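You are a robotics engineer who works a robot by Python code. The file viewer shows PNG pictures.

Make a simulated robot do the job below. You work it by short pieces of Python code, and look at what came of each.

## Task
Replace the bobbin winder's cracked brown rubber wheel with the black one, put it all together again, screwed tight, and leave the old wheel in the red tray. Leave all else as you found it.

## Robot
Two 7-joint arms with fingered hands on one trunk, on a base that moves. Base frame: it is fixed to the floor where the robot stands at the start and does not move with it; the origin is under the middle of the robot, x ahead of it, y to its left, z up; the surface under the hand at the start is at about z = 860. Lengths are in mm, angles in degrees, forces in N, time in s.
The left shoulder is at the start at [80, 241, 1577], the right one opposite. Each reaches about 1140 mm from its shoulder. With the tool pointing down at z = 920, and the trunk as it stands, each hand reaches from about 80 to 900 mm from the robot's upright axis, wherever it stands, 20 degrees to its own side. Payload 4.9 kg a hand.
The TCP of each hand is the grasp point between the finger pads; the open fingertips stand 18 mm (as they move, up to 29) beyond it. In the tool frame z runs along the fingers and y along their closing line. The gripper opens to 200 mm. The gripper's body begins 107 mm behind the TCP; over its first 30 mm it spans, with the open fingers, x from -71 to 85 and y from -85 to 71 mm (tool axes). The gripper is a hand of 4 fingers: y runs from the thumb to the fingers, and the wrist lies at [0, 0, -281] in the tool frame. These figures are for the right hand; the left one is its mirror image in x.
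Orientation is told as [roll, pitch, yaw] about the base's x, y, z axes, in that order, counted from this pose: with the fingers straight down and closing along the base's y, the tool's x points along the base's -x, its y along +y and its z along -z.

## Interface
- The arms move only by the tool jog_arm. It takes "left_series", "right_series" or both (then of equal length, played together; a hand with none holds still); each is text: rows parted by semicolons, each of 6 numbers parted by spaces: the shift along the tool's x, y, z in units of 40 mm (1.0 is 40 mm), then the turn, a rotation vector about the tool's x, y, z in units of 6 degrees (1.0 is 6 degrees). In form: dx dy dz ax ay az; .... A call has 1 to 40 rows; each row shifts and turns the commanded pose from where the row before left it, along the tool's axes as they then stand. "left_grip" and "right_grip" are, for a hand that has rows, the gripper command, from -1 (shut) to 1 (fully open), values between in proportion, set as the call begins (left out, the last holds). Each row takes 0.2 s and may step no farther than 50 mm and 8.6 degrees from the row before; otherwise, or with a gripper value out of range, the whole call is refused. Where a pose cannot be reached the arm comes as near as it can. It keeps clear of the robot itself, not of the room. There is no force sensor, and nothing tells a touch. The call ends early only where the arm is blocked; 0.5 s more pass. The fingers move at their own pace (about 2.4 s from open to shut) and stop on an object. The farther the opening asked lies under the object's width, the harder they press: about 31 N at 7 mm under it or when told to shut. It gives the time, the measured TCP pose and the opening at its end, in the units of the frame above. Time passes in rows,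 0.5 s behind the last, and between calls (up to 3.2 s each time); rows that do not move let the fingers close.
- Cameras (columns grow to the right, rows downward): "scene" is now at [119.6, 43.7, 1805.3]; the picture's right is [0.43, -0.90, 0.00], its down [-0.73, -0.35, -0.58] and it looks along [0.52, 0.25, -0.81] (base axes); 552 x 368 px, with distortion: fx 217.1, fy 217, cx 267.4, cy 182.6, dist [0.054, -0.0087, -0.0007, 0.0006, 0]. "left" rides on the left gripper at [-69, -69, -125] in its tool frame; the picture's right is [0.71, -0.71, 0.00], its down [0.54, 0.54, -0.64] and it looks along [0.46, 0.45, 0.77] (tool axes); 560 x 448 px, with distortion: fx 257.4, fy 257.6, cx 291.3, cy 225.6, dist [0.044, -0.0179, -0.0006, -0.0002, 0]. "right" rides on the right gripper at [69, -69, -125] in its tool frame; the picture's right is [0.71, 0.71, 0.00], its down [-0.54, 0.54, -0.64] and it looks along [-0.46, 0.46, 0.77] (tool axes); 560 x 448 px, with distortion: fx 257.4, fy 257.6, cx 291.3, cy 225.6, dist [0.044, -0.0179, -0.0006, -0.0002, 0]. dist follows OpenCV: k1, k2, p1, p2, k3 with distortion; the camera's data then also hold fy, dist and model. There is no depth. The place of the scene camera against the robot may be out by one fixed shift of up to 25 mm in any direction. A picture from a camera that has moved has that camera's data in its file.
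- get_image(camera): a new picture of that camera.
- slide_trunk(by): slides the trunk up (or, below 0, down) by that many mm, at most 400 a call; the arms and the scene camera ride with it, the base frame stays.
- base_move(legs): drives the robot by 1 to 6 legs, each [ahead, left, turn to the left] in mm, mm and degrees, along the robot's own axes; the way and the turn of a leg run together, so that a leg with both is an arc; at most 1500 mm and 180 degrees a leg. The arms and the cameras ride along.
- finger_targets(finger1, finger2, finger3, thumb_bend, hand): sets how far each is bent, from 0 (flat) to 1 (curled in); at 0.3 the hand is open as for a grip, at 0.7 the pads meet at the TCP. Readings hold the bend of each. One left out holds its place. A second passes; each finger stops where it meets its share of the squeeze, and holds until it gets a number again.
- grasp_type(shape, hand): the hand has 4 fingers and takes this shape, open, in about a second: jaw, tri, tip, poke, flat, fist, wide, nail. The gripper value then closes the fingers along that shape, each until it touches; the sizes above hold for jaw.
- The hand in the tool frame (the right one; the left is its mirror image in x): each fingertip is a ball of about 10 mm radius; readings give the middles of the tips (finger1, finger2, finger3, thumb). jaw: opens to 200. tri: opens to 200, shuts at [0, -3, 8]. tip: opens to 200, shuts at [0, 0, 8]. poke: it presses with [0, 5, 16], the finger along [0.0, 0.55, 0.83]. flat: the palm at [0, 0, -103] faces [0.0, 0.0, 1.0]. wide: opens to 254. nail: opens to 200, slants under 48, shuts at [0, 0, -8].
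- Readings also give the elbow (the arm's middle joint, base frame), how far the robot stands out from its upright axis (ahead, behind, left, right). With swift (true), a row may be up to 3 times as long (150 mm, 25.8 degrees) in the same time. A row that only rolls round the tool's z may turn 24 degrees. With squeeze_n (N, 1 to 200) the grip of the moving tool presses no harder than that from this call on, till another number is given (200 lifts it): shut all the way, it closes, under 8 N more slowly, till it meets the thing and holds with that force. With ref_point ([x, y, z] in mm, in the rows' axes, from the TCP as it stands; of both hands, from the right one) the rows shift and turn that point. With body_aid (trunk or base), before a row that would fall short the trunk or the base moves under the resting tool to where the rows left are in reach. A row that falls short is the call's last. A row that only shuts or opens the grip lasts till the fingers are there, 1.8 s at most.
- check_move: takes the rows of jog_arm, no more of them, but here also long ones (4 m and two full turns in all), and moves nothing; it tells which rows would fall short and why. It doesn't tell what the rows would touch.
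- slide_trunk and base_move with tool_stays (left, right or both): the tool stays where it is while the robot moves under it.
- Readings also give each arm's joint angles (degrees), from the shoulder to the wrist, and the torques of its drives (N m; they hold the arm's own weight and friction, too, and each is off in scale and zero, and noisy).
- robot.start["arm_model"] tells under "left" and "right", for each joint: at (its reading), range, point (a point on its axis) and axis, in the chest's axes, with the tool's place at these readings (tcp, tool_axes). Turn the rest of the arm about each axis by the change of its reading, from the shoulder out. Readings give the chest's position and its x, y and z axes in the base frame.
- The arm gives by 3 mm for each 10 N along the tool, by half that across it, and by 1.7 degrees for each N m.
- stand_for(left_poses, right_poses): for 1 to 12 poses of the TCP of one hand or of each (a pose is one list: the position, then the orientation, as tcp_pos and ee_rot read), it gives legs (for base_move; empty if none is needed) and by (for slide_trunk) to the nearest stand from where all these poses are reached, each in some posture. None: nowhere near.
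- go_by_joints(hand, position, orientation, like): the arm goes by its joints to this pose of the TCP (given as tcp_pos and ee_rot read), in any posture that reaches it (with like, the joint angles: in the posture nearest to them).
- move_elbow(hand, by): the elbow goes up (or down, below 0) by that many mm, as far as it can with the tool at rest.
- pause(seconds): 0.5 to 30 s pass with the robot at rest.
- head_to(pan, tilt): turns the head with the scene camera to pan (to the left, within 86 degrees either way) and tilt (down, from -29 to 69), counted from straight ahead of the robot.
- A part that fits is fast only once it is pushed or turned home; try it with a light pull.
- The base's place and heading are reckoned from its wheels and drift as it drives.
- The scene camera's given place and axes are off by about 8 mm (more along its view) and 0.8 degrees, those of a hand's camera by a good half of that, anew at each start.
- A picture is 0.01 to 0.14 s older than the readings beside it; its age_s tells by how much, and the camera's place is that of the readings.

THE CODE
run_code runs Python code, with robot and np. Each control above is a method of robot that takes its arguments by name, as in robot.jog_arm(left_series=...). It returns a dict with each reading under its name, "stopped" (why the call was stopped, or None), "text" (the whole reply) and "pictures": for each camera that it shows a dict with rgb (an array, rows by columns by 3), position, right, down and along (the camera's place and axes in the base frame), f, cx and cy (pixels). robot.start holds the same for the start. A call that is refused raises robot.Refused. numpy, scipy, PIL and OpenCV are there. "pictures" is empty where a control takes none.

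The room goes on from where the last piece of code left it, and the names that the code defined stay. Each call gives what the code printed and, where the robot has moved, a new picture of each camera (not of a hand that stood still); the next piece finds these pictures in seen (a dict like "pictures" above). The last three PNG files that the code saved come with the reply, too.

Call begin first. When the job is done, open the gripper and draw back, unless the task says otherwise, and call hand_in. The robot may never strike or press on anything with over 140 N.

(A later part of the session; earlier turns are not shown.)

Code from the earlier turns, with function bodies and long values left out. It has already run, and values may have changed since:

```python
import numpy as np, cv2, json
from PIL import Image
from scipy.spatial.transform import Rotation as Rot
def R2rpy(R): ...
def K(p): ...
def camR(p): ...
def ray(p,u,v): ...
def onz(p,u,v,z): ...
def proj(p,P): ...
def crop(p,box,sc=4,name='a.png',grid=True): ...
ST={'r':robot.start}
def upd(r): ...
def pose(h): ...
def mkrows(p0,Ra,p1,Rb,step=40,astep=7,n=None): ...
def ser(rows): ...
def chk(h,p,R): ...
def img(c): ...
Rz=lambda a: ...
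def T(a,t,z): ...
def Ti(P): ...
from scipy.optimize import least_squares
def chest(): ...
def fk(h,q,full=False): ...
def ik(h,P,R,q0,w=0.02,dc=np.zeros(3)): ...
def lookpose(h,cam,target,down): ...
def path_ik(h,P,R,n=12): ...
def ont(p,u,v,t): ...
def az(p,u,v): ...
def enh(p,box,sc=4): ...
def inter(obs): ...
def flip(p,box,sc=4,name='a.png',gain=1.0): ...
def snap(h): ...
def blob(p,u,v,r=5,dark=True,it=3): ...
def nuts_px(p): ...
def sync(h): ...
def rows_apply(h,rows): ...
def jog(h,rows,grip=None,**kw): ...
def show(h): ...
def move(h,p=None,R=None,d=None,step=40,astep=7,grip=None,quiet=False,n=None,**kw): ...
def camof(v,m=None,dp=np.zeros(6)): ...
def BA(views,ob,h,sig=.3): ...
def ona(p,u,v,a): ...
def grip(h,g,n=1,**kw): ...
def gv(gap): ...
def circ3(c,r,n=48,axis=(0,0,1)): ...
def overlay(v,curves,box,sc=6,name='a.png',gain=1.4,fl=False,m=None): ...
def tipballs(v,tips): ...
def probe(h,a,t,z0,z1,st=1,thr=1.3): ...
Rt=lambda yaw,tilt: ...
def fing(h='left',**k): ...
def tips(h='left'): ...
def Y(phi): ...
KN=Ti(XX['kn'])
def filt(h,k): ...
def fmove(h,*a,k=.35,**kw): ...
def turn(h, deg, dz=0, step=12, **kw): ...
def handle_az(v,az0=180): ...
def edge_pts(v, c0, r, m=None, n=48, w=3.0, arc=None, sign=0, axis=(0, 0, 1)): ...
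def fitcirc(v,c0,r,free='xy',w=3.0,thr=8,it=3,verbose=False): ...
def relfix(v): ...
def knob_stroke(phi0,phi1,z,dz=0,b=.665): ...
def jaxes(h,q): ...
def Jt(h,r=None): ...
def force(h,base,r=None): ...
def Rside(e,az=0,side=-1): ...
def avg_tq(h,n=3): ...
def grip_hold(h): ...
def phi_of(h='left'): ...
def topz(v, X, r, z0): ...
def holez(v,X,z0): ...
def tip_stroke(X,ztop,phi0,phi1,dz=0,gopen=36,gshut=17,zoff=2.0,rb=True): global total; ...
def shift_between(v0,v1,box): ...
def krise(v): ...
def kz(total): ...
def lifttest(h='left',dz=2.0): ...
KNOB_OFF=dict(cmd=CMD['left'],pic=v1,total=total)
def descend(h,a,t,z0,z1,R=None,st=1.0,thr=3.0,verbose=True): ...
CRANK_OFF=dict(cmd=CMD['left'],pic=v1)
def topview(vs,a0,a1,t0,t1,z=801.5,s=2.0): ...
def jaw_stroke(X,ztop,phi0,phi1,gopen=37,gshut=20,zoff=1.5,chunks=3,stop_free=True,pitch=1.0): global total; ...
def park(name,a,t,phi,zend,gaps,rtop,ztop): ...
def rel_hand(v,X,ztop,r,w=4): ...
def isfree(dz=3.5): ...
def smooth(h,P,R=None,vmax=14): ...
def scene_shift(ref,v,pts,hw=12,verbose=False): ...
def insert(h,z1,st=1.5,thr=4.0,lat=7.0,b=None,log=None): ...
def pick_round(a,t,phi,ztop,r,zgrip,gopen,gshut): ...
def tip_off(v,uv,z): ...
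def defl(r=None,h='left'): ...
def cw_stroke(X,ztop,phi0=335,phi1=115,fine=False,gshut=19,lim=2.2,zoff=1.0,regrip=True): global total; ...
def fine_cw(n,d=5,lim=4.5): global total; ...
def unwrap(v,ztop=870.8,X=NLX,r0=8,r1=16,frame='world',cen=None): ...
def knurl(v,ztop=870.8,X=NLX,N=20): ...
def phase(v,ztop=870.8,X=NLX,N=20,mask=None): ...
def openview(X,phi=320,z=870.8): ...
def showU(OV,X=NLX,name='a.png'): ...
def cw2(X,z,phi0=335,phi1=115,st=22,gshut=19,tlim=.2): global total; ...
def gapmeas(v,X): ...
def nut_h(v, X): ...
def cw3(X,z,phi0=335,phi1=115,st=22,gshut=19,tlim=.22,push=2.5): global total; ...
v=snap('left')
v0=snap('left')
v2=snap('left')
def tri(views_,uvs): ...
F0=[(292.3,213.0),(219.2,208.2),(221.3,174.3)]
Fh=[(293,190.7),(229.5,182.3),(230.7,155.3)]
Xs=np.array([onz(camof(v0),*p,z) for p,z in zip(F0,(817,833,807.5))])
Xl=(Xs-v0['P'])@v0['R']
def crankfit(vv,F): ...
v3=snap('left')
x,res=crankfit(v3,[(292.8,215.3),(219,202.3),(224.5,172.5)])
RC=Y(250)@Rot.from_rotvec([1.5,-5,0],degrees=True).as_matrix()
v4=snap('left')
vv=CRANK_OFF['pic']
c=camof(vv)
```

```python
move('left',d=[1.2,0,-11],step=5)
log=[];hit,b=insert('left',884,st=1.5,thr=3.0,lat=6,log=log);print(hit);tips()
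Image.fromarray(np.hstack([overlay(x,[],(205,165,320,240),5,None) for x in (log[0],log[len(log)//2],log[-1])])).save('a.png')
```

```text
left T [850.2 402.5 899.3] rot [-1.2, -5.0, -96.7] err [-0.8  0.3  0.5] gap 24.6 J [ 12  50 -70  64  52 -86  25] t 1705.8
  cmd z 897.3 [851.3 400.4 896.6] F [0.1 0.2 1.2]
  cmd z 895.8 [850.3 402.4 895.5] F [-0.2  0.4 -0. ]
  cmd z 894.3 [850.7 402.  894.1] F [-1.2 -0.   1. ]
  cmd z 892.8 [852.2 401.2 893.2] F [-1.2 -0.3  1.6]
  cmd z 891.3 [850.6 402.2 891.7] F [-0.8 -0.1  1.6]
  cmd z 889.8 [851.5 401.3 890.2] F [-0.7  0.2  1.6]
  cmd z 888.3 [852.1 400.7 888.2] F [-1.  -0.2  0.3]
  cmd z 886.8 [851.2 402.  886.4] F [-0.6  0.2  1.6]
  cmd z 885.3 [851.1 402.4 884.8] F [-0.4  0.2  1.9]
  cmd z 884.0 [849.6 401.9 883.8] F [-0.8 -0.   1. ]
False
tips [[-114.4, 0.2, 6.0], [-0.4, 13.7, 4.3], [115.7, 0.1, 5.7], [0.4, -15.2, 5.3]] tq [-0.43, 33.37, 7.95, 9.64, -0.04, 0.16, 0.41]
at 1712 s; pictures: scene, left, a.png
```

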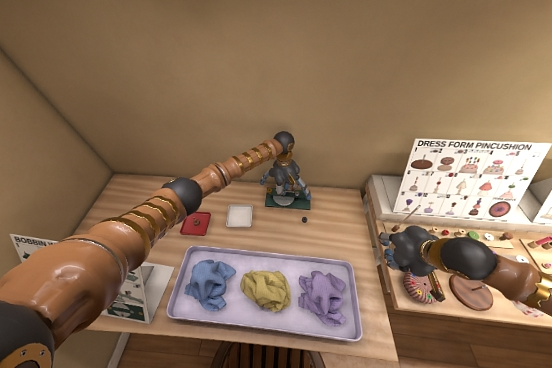

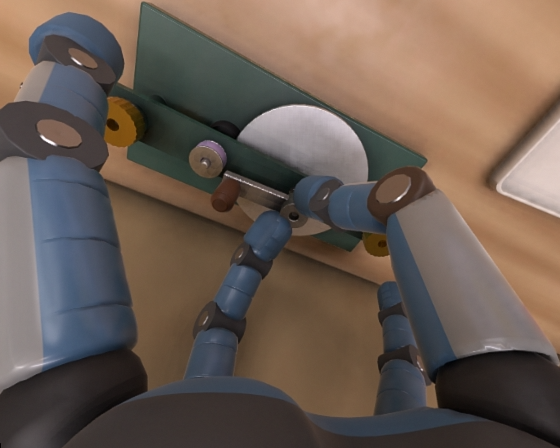

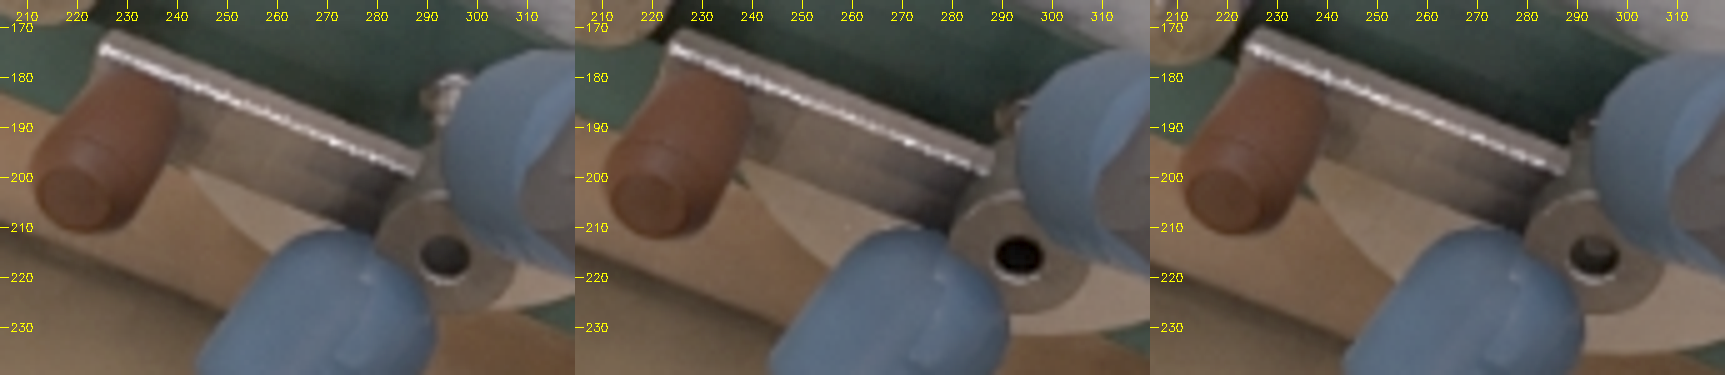

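```python
log=[];hit,b=insert('left',864,st=1.5,thr=5.0,lat=6,log=log,b=b);print(hit);tips()
Image.fromarray(np.hstack([overlay(x,[],(205,165,320,240),5,None) for x in (log[len(log)//2],log[-1],CRANK_OFF['pic'])])).save('a.png')
```

```text
cmd z 882.5 [851.  402.3 882.4] F [-1.  -0.5  2.2]
  cmd z 881.0 [849.6 401.6 880.1] F [0.3 0.4 1.4]
  cmd z 879.5 [849.9 401.  879.1] F [0.3 0.1 0.1]
  cmd z 878.0 [850.9 401.6 878.5] F [0.  0.4 0.6]
  cmd z 876.5 [851.5 400.8 876.3] F [ 0.1 -0.1  0.4]
  cmd z 875.0 [850.2 402.7 874.8] F [-0.2  0.2  1. ]
  cmd z 873.5 [851.7 402.  873.1] F [-0.2  0.3  1.4]
  cmd z 872.0 [850.9 401.4 872.3] F [-0.3  0.2  1.3]
  cmd z 870.5 [851.8 401.1 871.1] F [-0.5  0.3  0.8]
  cmd z 869.0 [850.5 400.2 869. ] F [-0.8  0.5  3.2]
  cmd z 867.5 [850.7 400.3 868.7] F [-1.2  1.2  5.7]
True
tips [[-114.4, 0.2, 6.0], [-0.4, 13.7, 4.3], [115.7, 0.1, 5.7], [0.4, -15.2, 5.3]] tq [-1.1, 30.4, 7.25, 8.66, 0.07, 0.47, 0.39]
at 1717 s; pictures: scene, left, a.png
```

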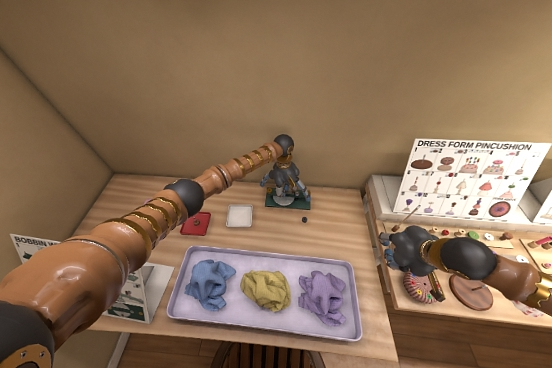

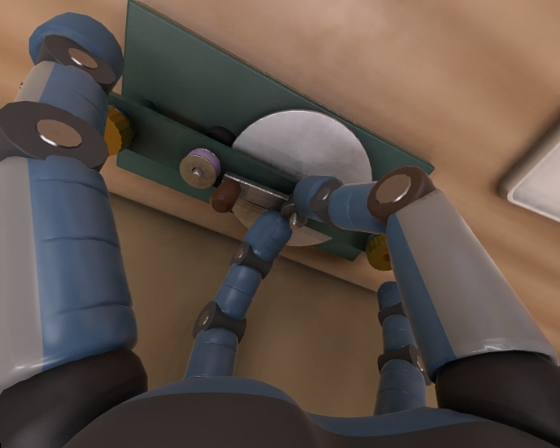

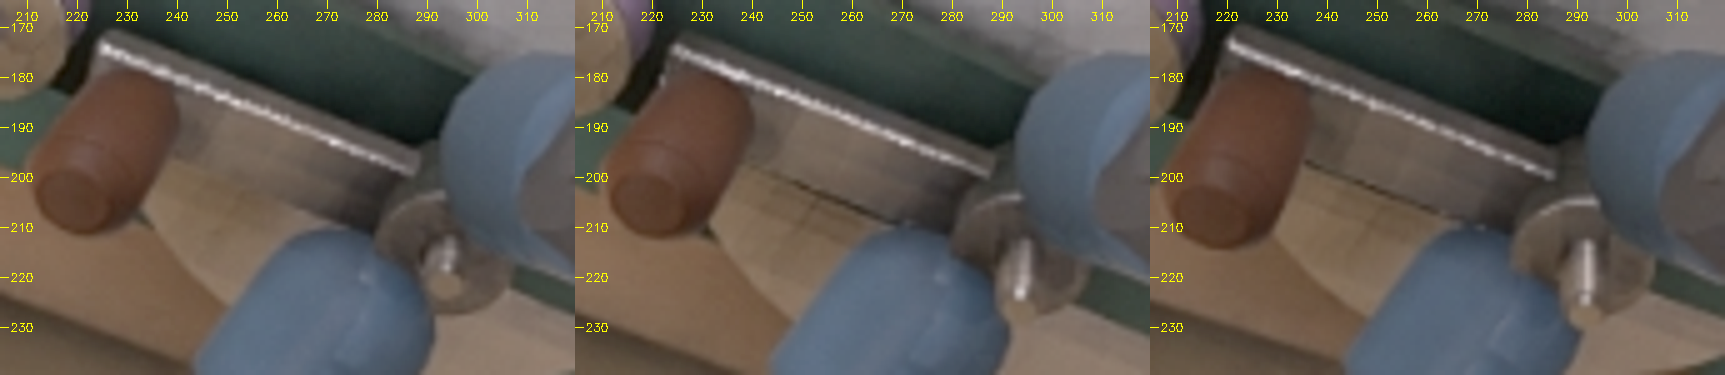

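```python
move('left',d=[0,0,1.3],quiet=True)
grip('left',gv(24));grip('left',gv(32));grip('left',gv(34));vC=snap('left')
move('left',d=[0,0,55],step=10,quiet=True)
fmove('left',T(770,340,945),Y(250),step=20,quiet=True)
grip('left',gv(40));upd(robot.grasp_type(shape='jaw',hand='left'));grip('left',gv(40));grip('left',gv(40))
fmove('left',T(739.5,300.8,905),Y(225),step=20)
vv=snap('left');print(handle_az(vv,270))
overlay(vC,[],(205,165,320,240),8)
print(rel_hand(vv,(739.5,300.8),817.5,12.4,w=6))
```

```text
left T [738.4 300.4 905.1] rot [-0.2, 0.4, -122.1] err [-1.1 -0.4  0.1] gap 40.0 J [  8  49 -80  78  48 -90  22] t 1729.1
(np.float64(0.0), np.float64(0.0))
(array([-0.27, -1.37]), 31, array([738.34, 299.67, 817.5 ]))
at 1729 s; pictures: scene, left, a.png
```

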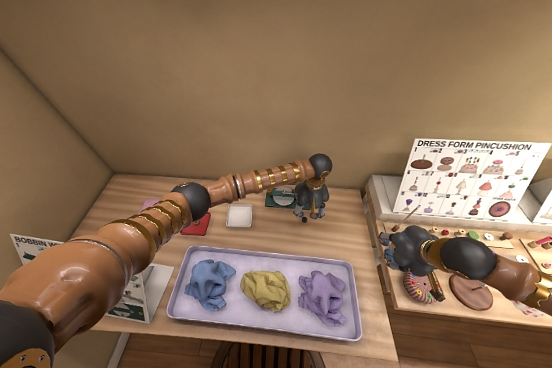

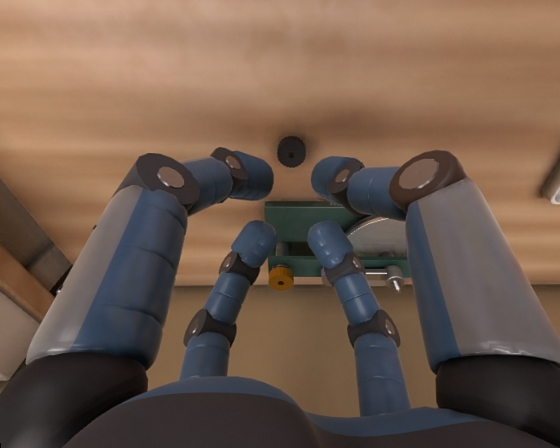

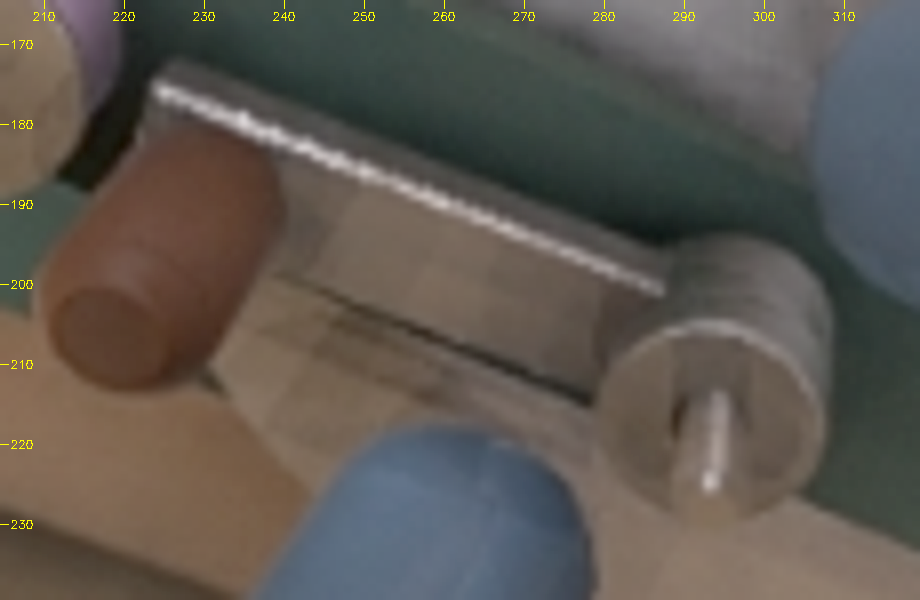

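```python
v0,v1=pick_round(739,300,225,817.5,12.4,819.7,38,20)
print(blob(v1,292,215,r=7,it=6))
Image.fromarray(np.hstack([overlay(x,[],(255,175,330,250),7,None,gain=2.2) for x in (v0,v1,KNOB_OFF['pic'])])).save('a.png')
fmove('left',T(760,420,960),Y(225),step=25,quiet=True)
fmove('left',T(780,600,990),Y(225),step=30)
RH=Rside(35)
chk('right',T(680,280,940),RH);path_ik('right',T(680,280,940),RH)
print(ST['r']['right_elbow'],Ti(np.array(ST['r']['right_elbow'])))
```

```text
offset [-1.38 -0.52] 32
offset [1.35 0.65] 30
left T [738.5 299.9 820.5] rot [0.2, -0.1, -122.0] err [-0.7 -0.2  0.8] gap 38.3 J [  5  46 -81  68  46 -80  18] t 1732.2
tips [[-18.6, -0.1, 5.4], [0.8, 17.6, 5.9], [17.1, -0.3, 5.8], [-0.3, -17.6, 6.2]] tq [-0.5, 27.55, 8.47, 9.16, -0.03, -0.11, 0.32]
(np.float64(291.73614878674147), np.float64(216.317249451897))
left T [779.9 599.9 990. ] rot [0.2, -0.1, -122.1] err [-0.1 -0.1 -0. ] gap 26.1 J [ 45  53 -85  98  53 -98   3] t 1740.5
every row is in reach
right fingertips at the last pose, as now bent (base frame): [[601.0, 412.0, 923.0], [594.0, 440.0, 923.0], [610.0, 443.0, 946.0], [616.0, 417.0, 946.0]]
[  86.7    71.56 -135.5   140.49    9.85  -72.29   -3.29] 0.1 elbow [ 256.38 -239.2  1334.32]
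[  74.26   66.85 -139.16  136.49   -3.35  -79.39   -9.27] 0.1 elbow [ 337.54 -202.55 1299.31]
[  61.48   63.96 -140.81  130.19  -12.45  -83.46  -16.7 ] 0.1 elbow [ 411.03 -153.52 1278.84]
[  49.1    62.87 -141.25  122.58  -18.39  -84.46  -24.79] 0.0 elbow [ 473.06  -97.6  1271.48]
[225.1, -213.5, 1389.0] [ 171.3  -258.66 1389.  ]
at 1740 s; pictures: scene, left, a.png
```

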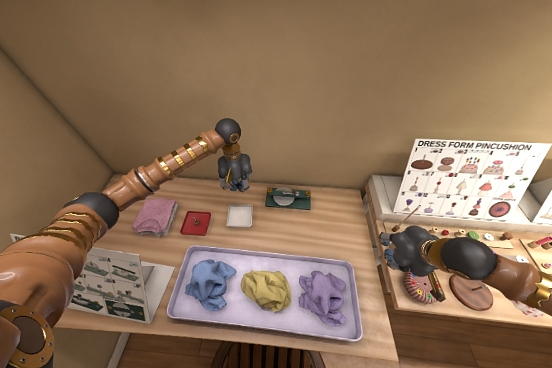

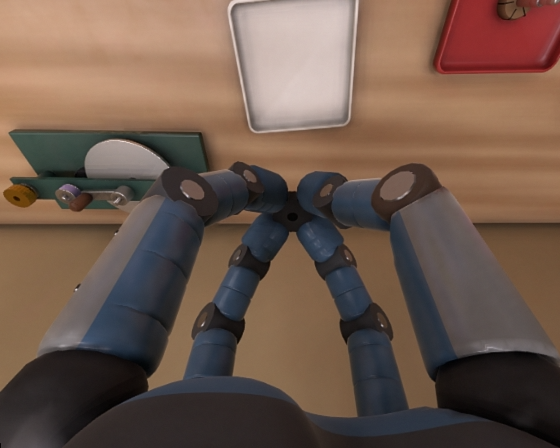

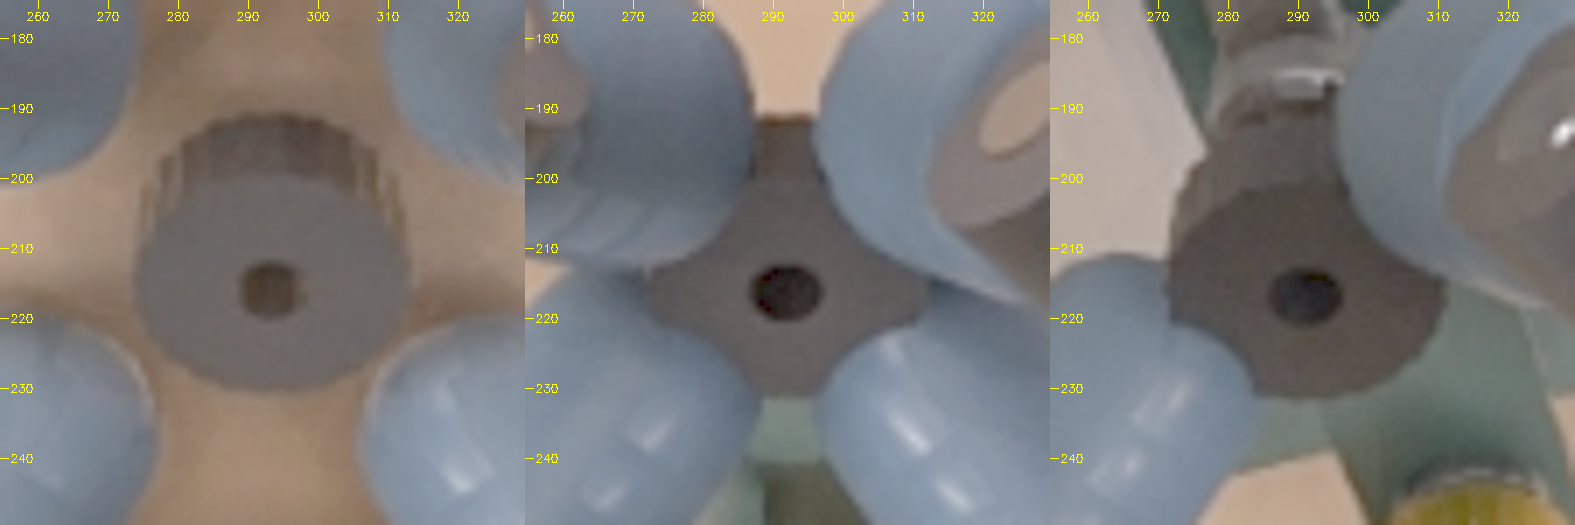

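```python
grip('right',gv(0));
move('right',T(600,150,1000),step=30,quiet=True)
fmove('right',T(680,280,940),RH,step=25)
chk('right',T(768,402,830),RH);path_ik('right',T(768,402,830),RH)
fmove('right',T(710,402,880),RH,step=25)
print(Ti(np.array(ST['r']['right_elbow'])),Ti(np.array(ST['r']['left_elbow'])));tips('right')
```

```text
right T [681.  280.4 937.8] rot [-45.3, -35.2, 73.3] err [ 1.   0.4 -2.2] gap 0.0 J [  43   68 -144  123  -16  -87  -17] t 1746.8
every row is in reach
right fingertips at the last pose, as now bent (base frame): [[661.0, 558.0, 820.0], [659.0, 571.0, 821.0], [666.0, 573.0, 832.0], [667.0, 561.0, 831.0]]
[  38.72   64.21 -140.58  115.87  -14.02  -84.71  -17.28] 0.0 elbow [ 523.64  -44.59 1280.13]
[  34.57   60.94 -137.54  108.73  -12.98  -82.34  -17.48] 0.0 elbow [ 529.16  -12.22 1259.65]
[  30.03   57.84 -134.31  101.07  -12.13  -79.54  -17.53] 0.0 elbow [ 532.57   22.11 1241.04]
[  24.95   54.89 -130.82   92.74  -11.4   -76.29  -17.38] 0.0 elbow [ 533.82   58.93 1224.3 ]
right T [710.9 402.2 879. ] rot [-45.1, -35.2, 73.2] err [ 0.9  0.2 -1. ] gap 0.0 J [  28   56 -133  106  -12  -86  -19] t 1749.1
[ 526.16   35.45 1228.8 ] [ 477.    887.65 1232.5 ]
tips [[9.9, 0.0, 8.7], [-0.4, 9.2, 8.8], [-10.4, 0.6, 9.2], [0.6, -8.1, 8.1]] tq [0.53, 20.98, 8.9, 7.9, -1.56, -0.48, 0.07]
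at 1749 s; pictures: scene, right
```

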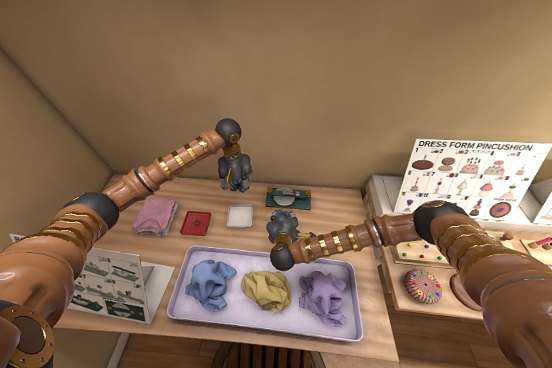

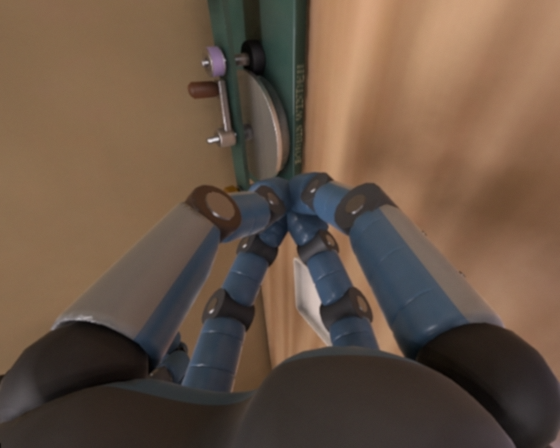

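```python
fmove('right',T(750,402,835),RH,step=15,quiet=True)
fmove('right',T(766,402,830),RH,step=8,quiet=True);fmove('right',T(768,402,830),RH,step=8)
baseR=avg_tq('right',3);vR0=snap('right')
for a in (770,772,774,776,778,780):
    r=move('right',T(a,402,830),quiet=True);F=force('right',baseR)[0];print(a,np.round(Ti(r['right_tcp_pos']),1),F)
    if -F[0]>10: break
vR=snap('right');tips('right')
overlay(vR,[],(160,20,340,230),4,fl=False)
```

```text
right T [767.2 403.7 830.8] rot [-45.6, -35.4, 73.6] err [-0.8  1.7  0.8] gap 0.0 J [  26   55 -131   94  -12  -77  -18] t 1752.0
770 [768.9 402.  830. ] [0.2 0.3 0.3]
772 [772.5 401.8 829.5] [-0.7  0.   0.9]
774 [773.  402.5 829.9] [-0.6 -0.   0.2]
776 [775.6 402.1 829.9] [-1.5  0.4 -0.8]
778 [776.  402.2 830. ] [-5.3  0.   0.6]
780 [774.3 402.7 829.7] [-8.7 -0.5  0.9]
tips [[9.1, 0.9, 9.1], [-0.4, 9.2, 8.8], [-9.9, 1.5, 9.3], [0.2, -6.7, 8.1]] tq [1.35, 27.97, 12.32, 3.37, -2.62, -0.97, 0.01]
at 1756 s; pictures: scene, right, a.png
```

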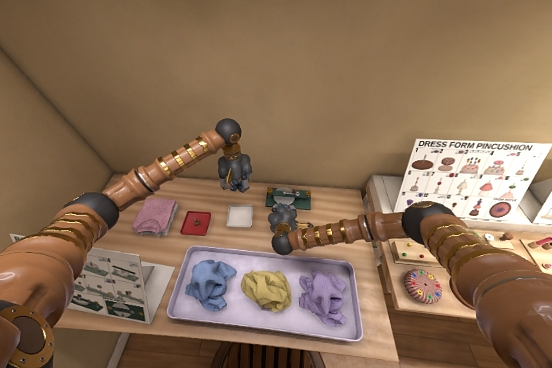

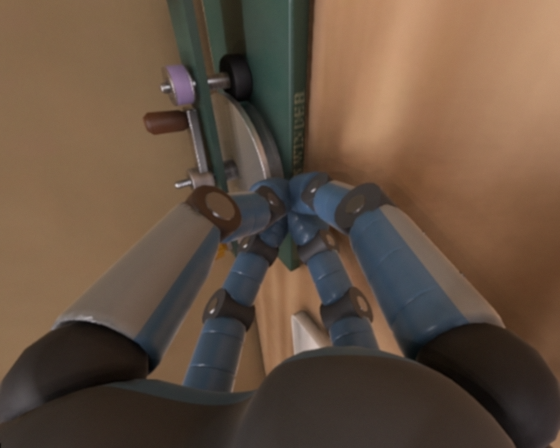

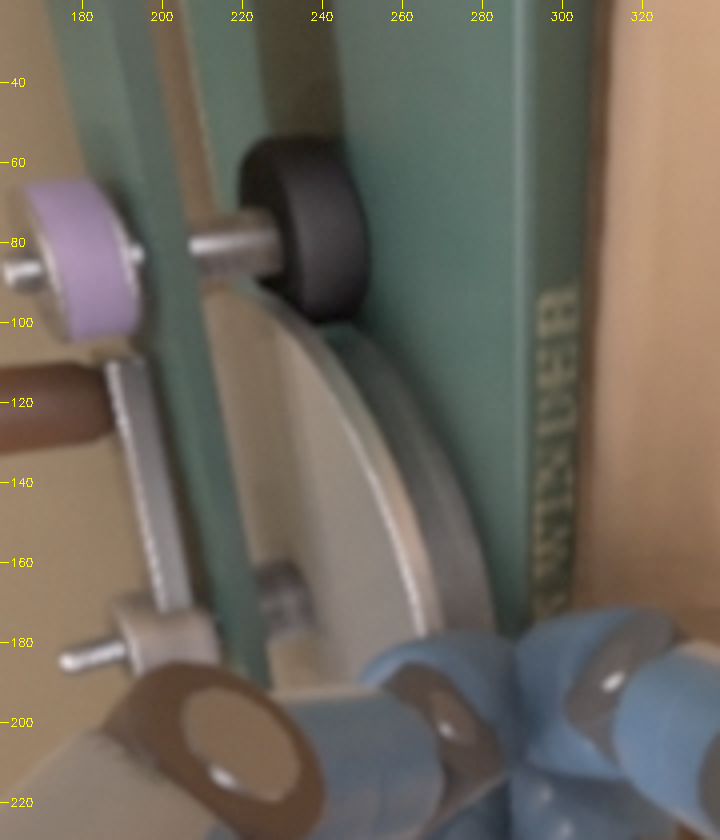

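```python
KX=np.array([850.4,402.1])
fmove('left',T(845,480,970),Y(225),step=25,quiet=True)
fmove('left',T(KX[0],KX[1],945),Y(225),step=20,quiet=True)
fmove('left',T(KX[0],KX[1],922),Y(225),step=10);print(force('right',baseR))
va=snap('left')
turn('left',90,step=12);filt('left',.3)
fmove('left',T(KX[0],KX[1],921),Y(315));print(force('right',baseR))
vb=snap('left');print(blob(va,292,216,r=7,it=6),blob(vb,292,216,r=7,it=6))
Image.fromarray(np.hstack([overlay(x,[[T(KX[0],KX[1],z) for z in np.arange(867,882,2)]],(255,150,330,235),8,None) for x in (va,vb)])).save('a.png')
```

```text
left T [849.8 402.5 921.4] rot [0.1, 0.0, -122.1] err [-0.6  0.4 -0.6] gap 26.0 J [ 13  54 -77  68  52 -87   7] t 1759.5
(array([-8. ,  0.4, -0.3]), np.float64(0.09))
left T [850.3 402.7 920.3] rot [-0.2, 0.0, -32.1] err [-0.1  0.6 -0.7] gap 26.0 J [  9  47 -62  68  40 -93  91] t 1761.9
(array([-7.7,  0.4, -0.3]), np.float64(0.05))
(np.float64(291.7195992169576), np.float64(216.52072326183512)) (np.float64(291.83380788251156), np.float64(216.5065188071332))
at 1762 s; pictures: scene, left, a.png
```

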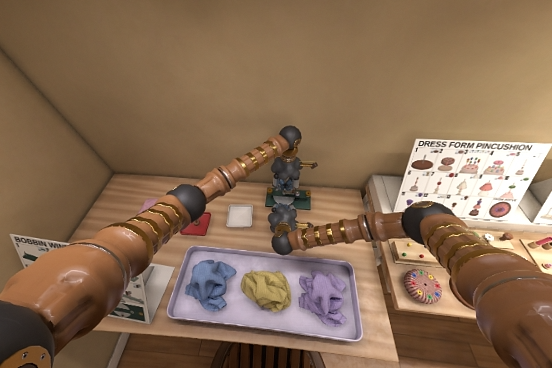

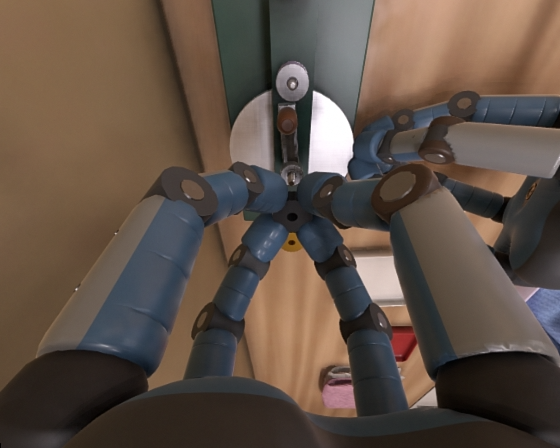

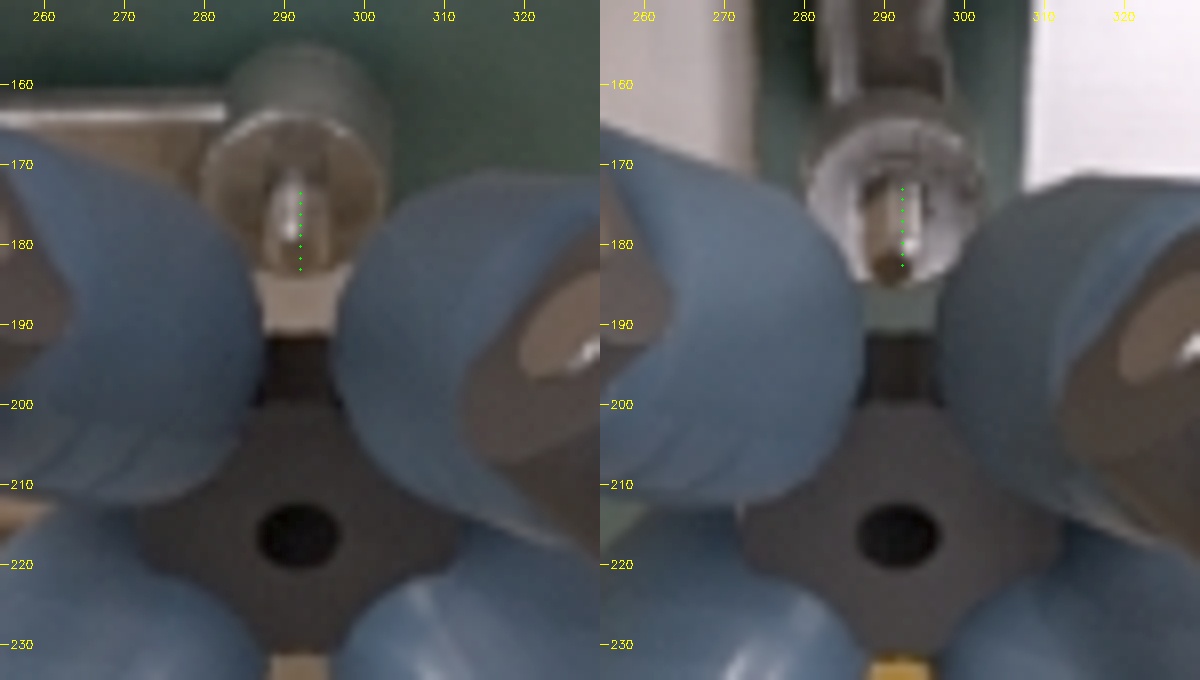

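```python
move('left',d=[.6,0,-21],step=5)
log=[];hit,b=insert('left',886,st=1.5,thr=3.5,lat=6,log=log);print(hit);tips()
print([np.round(blob(x,292,216,r=7,it=6),1) for x in log])
vr=snap('right')
Image.fromarray(np.hstack([overlay(log[-1],[],(240,120,345,240),6,None),overlay(vr,[],(120,110,240,230),6,None)])).save('a.png')
```

```text
left T [850.8 402.7 898.5] rot [-0.1, 0.0, -32.2] err [-0.2  0.4 -1.3] gap 26.0 J [  8  46 -62  66  40 -91  90] t 1763.4
  cmd z 898.3 [850.6 402.6 897.1] F [-0.5 -0.1 -0.1]
  cmd z 896.8 [852.2 403.  896.8] F [-0.4 -0.4 -0. ]
  cmd z 895.3 [851.7 402.1 895. ] F [-0.  -0.4 -0.6]
  cmd z 893.8 [852.6 401.5 893.9] F [ 0.   0.2 -1.9]
  cmd z 892.3 [852.9 404.1 891.6] F [ 0.4 -0.4 -0.7]
  cmd z 890.8 [851.7 402.3 890.8] F [-0.3 -0.2 -0.4]
  cmd z 889.3 [851.7 402.9 889.6] F [-0.4 -0.3  0.3]
  cmd z 887.8 [852.  403.1 887. ] F [-1.2  1.4 -0.1]
  cmd z 886.3 [851.9 403.1 886.8] F [-1.6  1.8  4.5]
True
tips [[-18.3, 0.3, 5.7], [0.3, 17.3, 5.5], [17.1, -0.3, 5.8], [-0.2, -18.2, 5.3]] tq [-1.73, 30.05, 7.06, 9.19, 0.2, 0.77, 0.41]
[array([291.8, 216.5]), array([291.5, 216.8]), array([291.5, 216.8]), array([291.5, 216.9]), array([291.5, 216.9]), array([291.5, 216.9]), array([291.6, 216.9]), array([291.7, 216.7]), array([291.7, 217. ])]
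at 1770 s; pictures: scene, left, a.png
```

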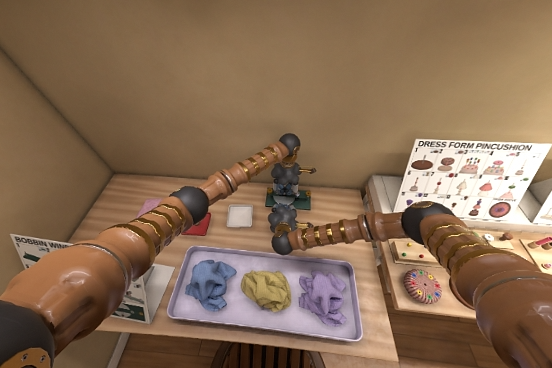

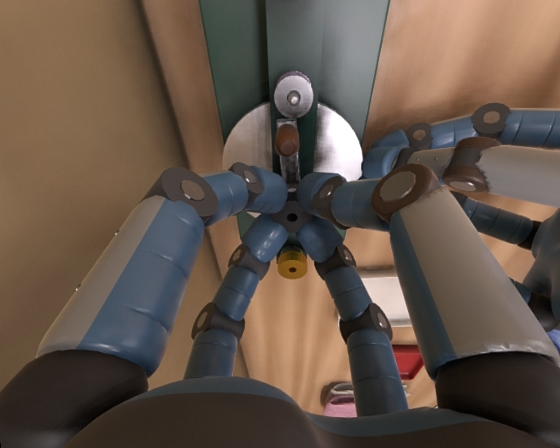

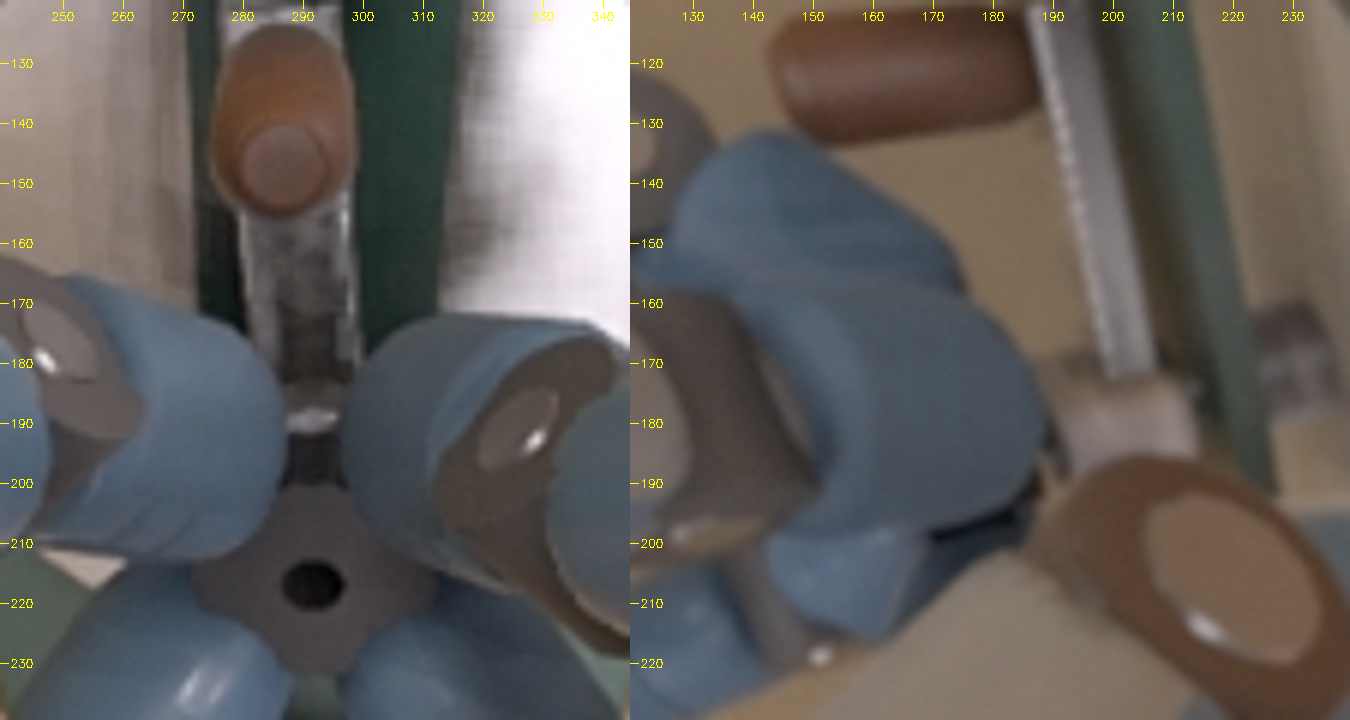

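```python
total=0;ST['base']=b
def kstep(d,pr=True):
    global total
    r=turn('left',-d,dz=-d/360,step=8);total+=d;df=defl();F,tq=force('left',ST['base'])
    if pr: print(' %d phi %.0f'%(total,phi_of()),df,tq,F,'z %.1f'%r['left_tcp_pos'][2],'R',force('right',baseR)[0])
    return df,F,tq
L=[]
for i in range(6):
    df,F,tq=kstep(15);L.append(snap('left'))
    if np.hypot(F[0],F[1])>9 or abs(tq)>.3: break
Image.fromarray(np.vstack([np.hstack([overlay(x,[],(200,110,385,260),3,None) for x in (L+L)[k:k+3]]) for k in (0,3)])).save('a.png')
```

```text
15 phi 300 [0.3 0.3 0.3 0.2] -0.05 [-0.8 -0.3  1.7] z 886.7 R [-7.2  1.3 -0.9]
 30 phi 285 [0.3 0.3 0.3 0.2] 0.08 [-0.7 -0.4  3.2] z 886.6 R [-7.1  0.6 -1.6]
 45 phi 270 [0.3 0.3 0.3 0.2] -0.09 [0.7 0.6 2.8] z 886.5 R [-7.1  0.7 -1.5]
 60 phi 255 [0.3 1.1 0.3 0.2] -0.12 [-0.5  1.2  2.5] z 886.5 R [-7.6  0.3 -0.9]
 75 phi 240 [0.3 0.3 0.3 0.2] -0.11 [-0.1  0.7  2.9] z 886.5 R [-7.7  0.4 -1.3]
 90 phi 225 [0.3 0.3 0.3 0.2] -0.02 [-0.4  0.4  2.1] z 886.4 R [-6.9  0.7 -1.6]
at 1775 s; pictures: scene, left, a.png
```

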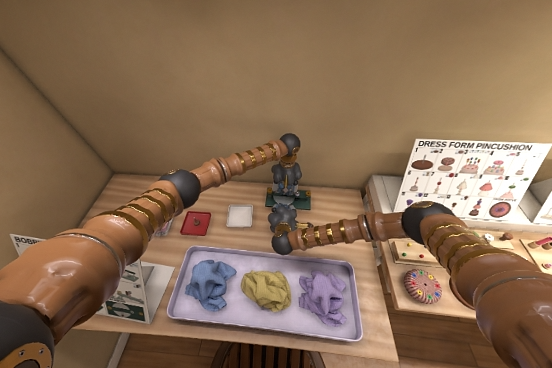

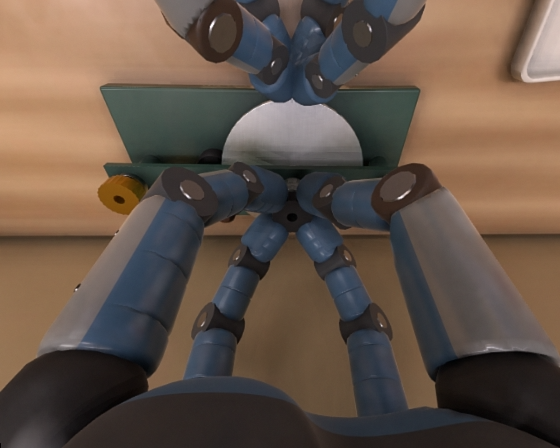

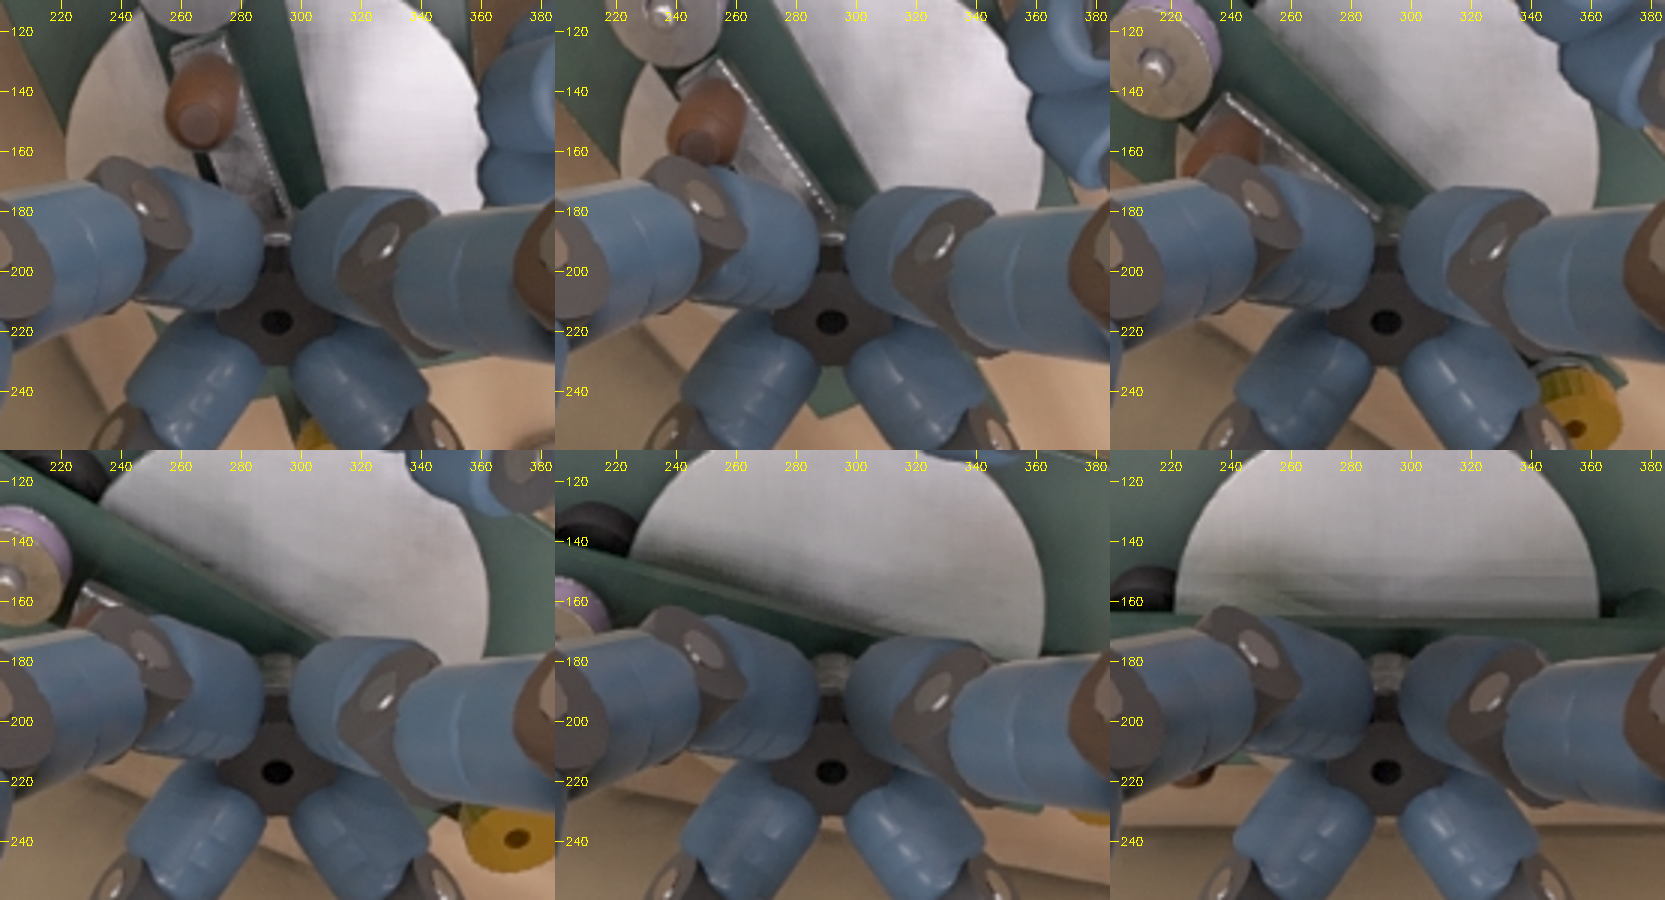

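```python
for i in range(5):
    df,F,tq=kstep(20)
    if np.hypot(F[0],F[1])>9 or abs(tq)>.3: break
F,v0,v1=lifttest(dz=3.5)
move('left',d=[0,0,-3.5])
```

```text
110 phi 205 [0.3 0.3 0.3 0.2] 0.01 [-1.2  0.4  2.1] z 886.3 R [-7.2  0.5 -1.2]
 130 phi 185 [0.3 0.3 0.3 0.2] -0.03 [-2.3 -1.4  2.3] z 886.3 R [-7.3  0.5 -0.9]
 150 phi 165 [0.3 0.3 0.3 0.2] -0.04 [-3.3 -1.2  1.3] z 886.2 R [-6.5  0.9 -1.3]
 170 phi 145 [ 0.3 -0.4  0.3  0.2] -0.05 [-1.7  0.1  2.5] z 886.1 R [-8.   0.2 -0.6]
 190 phi 125 [ 0.3 -0.7  0.3  0.2] -0.11 [-4.7  0.1  1.2] z 886.1 R [-7.7  0.6 -0.9]
lift: dz 0.6 F [ 0.7 -0.6 -8.4] part shift [ 0.03 -0.46] tips [[-0.7, 17.4, 6.5], [-0.2, -18.2, 5.3]]
left T [851.8 402.4 886.4] rot [-0.1, -0.2, 137.9] err [0.8 0.1 0.7] gap 26.1 J [ 12  61 -92  64  64 -76 -90] t 1783.8
at 1784 s; pictures: scene, left
```

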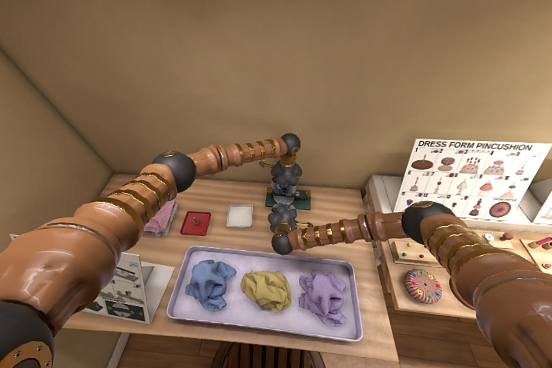

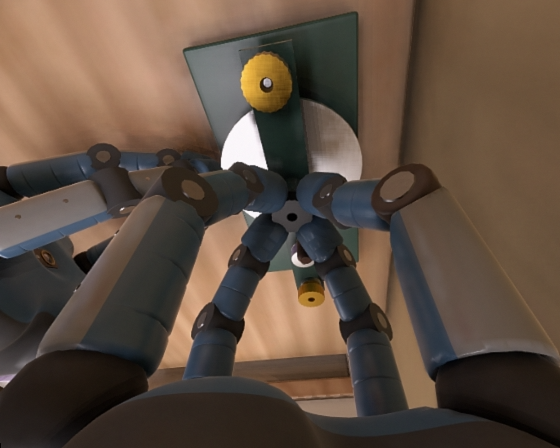

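```python
KV=[];HAZ=272
def handle_find(v):
    best=[handle_az(v,a0) for a0 in (270,180,90,0)];return max(best,key=lambda x:x[1])
def kregrip(z,phi0=None,gshut=19,push=1.5):
    global HAZ
    grip('left',gv(34));grip('left',gv(42));grip('left',gv(42))
    move('left',d=[0,0,20],step=10,quiet=True)
    p0=318 if phi0 is None else phi0
    turn('left',p0-phi_of(),step=20);filt('left',.3)
    fmove('left',T(KX[0],KX[1],z+20),Y(p0),quiet=True)
    az,s=handle_find(snap('left'))
    off=(p0-az)%90
    print('handle %.0f (%.2f) off %.0f'%(az,s,off),end=' ')
    if s<.3 or not 30<off<60: return False
    HAZ=az
    move('left',T(KX[0],KX[1],z),Y(p0),step=10,quiet=True)
    ST['base']=avg_tq('left',2);v=snap('left');KV.append(v)
    hb=blob(v,*proj(camof(v),T(KX[0],KX[1],z-1))[0],r=7,it=6)
    s_=shift_between(KV[0],v,(274,110,310,156)) if len(KV)>1 else (0,0)
    print('top %.1f'%holez(v,KX,z-1),'hole',np.round(hb,1),'rel',round(hb[1]-s_[1],1))
    grip('left',gv(29));grip('left',gv(gshut));grip('left',gv(gshut))
    if push: move('left',d=[0,0,-push],quiet=True)
    print('F0',force('left',ST['base'])[0],defl());return True
def kstroke(phi1=135,st=23,lim=2.0,tl=.2):
    while phi_of()>phi1+.5:
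        df,F,tq=kstep(min(st,phi_of()-phi1),False);print(' %d %.1f %.2f %.0f'%(total,df[:3].mean(),tq,F[2]),end=' |')
        if df[:3].mean()>lim or tq>tl or np.hypot(F[0],F[1])>10: print('RESIST',F,df);return True
    print(F,'R',force('right',baseR)[0]);return False
for k in range(2):
    if not kregrip(887.0-k*.5): break
    if kstroke(): break
Image.fromarray(np.hstack([overlay(x,[],(255,100,330,240),6,None,gain=1.8) for x in KV])).save('a.png')
```

```text
handle 277 (0.76) off 41 top 888.2 hole [290.3 218. ] rel 218.0
F0 [ 2.5  1.2 -0.3] [ 0.4  0.5 -0.  -0. ]
 213 0.3 0.02 -0 | 236 -0.2 0.04 -0 | 259 -0.2 -0.08 -1 | 282 0.3 -0.05 0 | 305 0.3 -0.02 -2 | 328 0.3 -0.02 -2 | 351 0.3 -0.01 -3 | 373 0.1 -0.07 -3 |[-0.   0.1 -2.6] R [-7.7  0.6 -0.6]
handle 278 (0.84) off 40 top 888.2 hole [290.1 217.4] rel 217.8
F0 [ 2.1  1.9 -1.7] [ 0.1 -0.4  0.1 -0.3]
 396 1.1 -0.04 -2 | 419 0.7 0.06 -1 | 442 0.2 0.06 -1 | 465 0.2 0.11 -3 | 488 0.2 -0.16 -2 | 511 -0.2 -0.09 -2 | 534 0.3 -0.02 -2 | 556 0.3 -0.12 -3 |[ 2.7 -0.6 -2.6] R [-7.2  0.8 -0.8]
at 1820 s; pictures: scene, left, a.png
```

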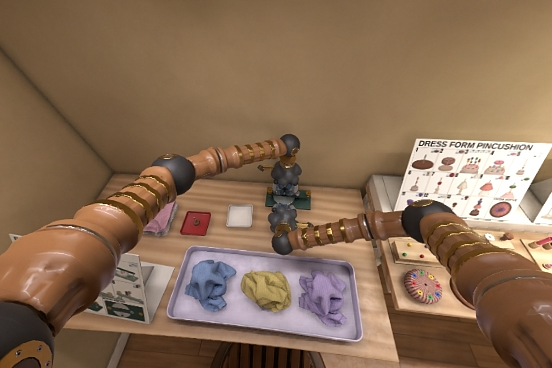

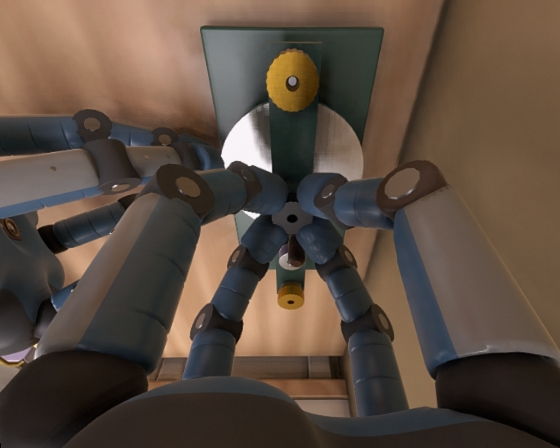

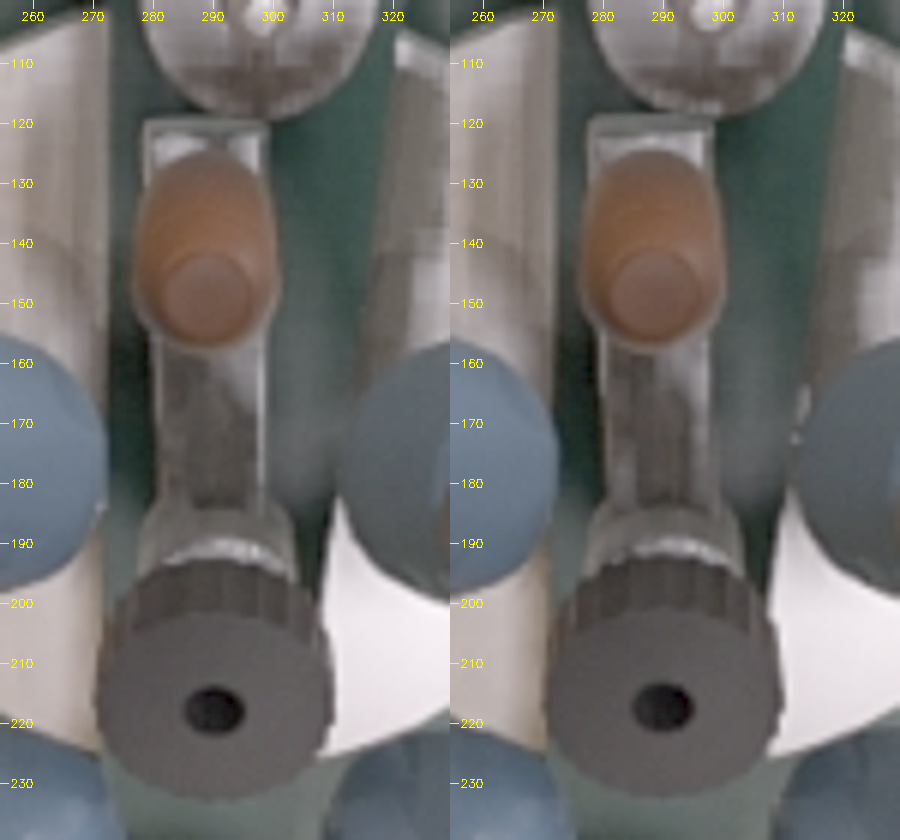

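```python
KX=np.array([851.0,402.1])
for k in range(3):
    if not kregrip(886.5-k*.5,push=2.3): break
    if kstroke(): break
Image.fromarray(np.hstack([overlay(x,[],(262,170,322,240),6,None,gain=1.8) for x in KV])).save('a.png')
```

```text
handle 277 (0.84) off 41 top 889.0 hole [291.1 216.3] rel 217.5
F0 [-1.2  2.2  1.1] [-0.4  0.7  0.1 -0.6]
 579 0.1 -0.05 -1 | 602 0.5 -0.12 -1 | 625 0.5 -0.01 -1 | 648 0.5 -0.11 -1 | 671 -0.3 -0.10 -2 | 694 0.0 -0.10 -2 | 717 0.0 -0.16 -0 | 739 0.0 -0.16 -3 |[ 1.4  1.4 -2.6] R [-6.8  1.  -0.6]
handle 279 (0.72) off 39 top 885.5 hole [290.2 217.1] rel 216.4
F0 [-0.  -0.8  2.4] [ 0.9 -0.4  0.3 -0.3]
 762 -0.0 -0.01 0 | 785 0.5 -0.12 -1 | 808 0.5 -0.17 -0 | 831 0.3 -0.16 0 | 854 0.2 -0.12 -2 | 877 0.0 -0.07 -2 | 900 0.0 -0.22 -2 | 922 0.1 -0.23 -1 |[ 0.7  3.6 -1.4] R [-6.1  0.7 -0.6]
handle 277 (0.76) off 41 top 885.8 hole [291.8 216.7] rel 216.7
F0 [1.6 2.2 1.7] [ 0.3 -0.1 -0.  -0.6]
 945 1.0 0.07 1 | 968 0.5 0.03 1 | 991 0.3 0.03 2 | 1014 0.3 -0.03 2 | 1037 0.3 0.06 1 | 1060 0.1 -0.09 -0 | 1083 0.1 -0.01 -1 | 1105 0.6 -0.06 -1 |[-1.6  1.5 -1.1] R [-6.   0.1 -1.2]
at 1879 s; pictures: scene, a.png
```

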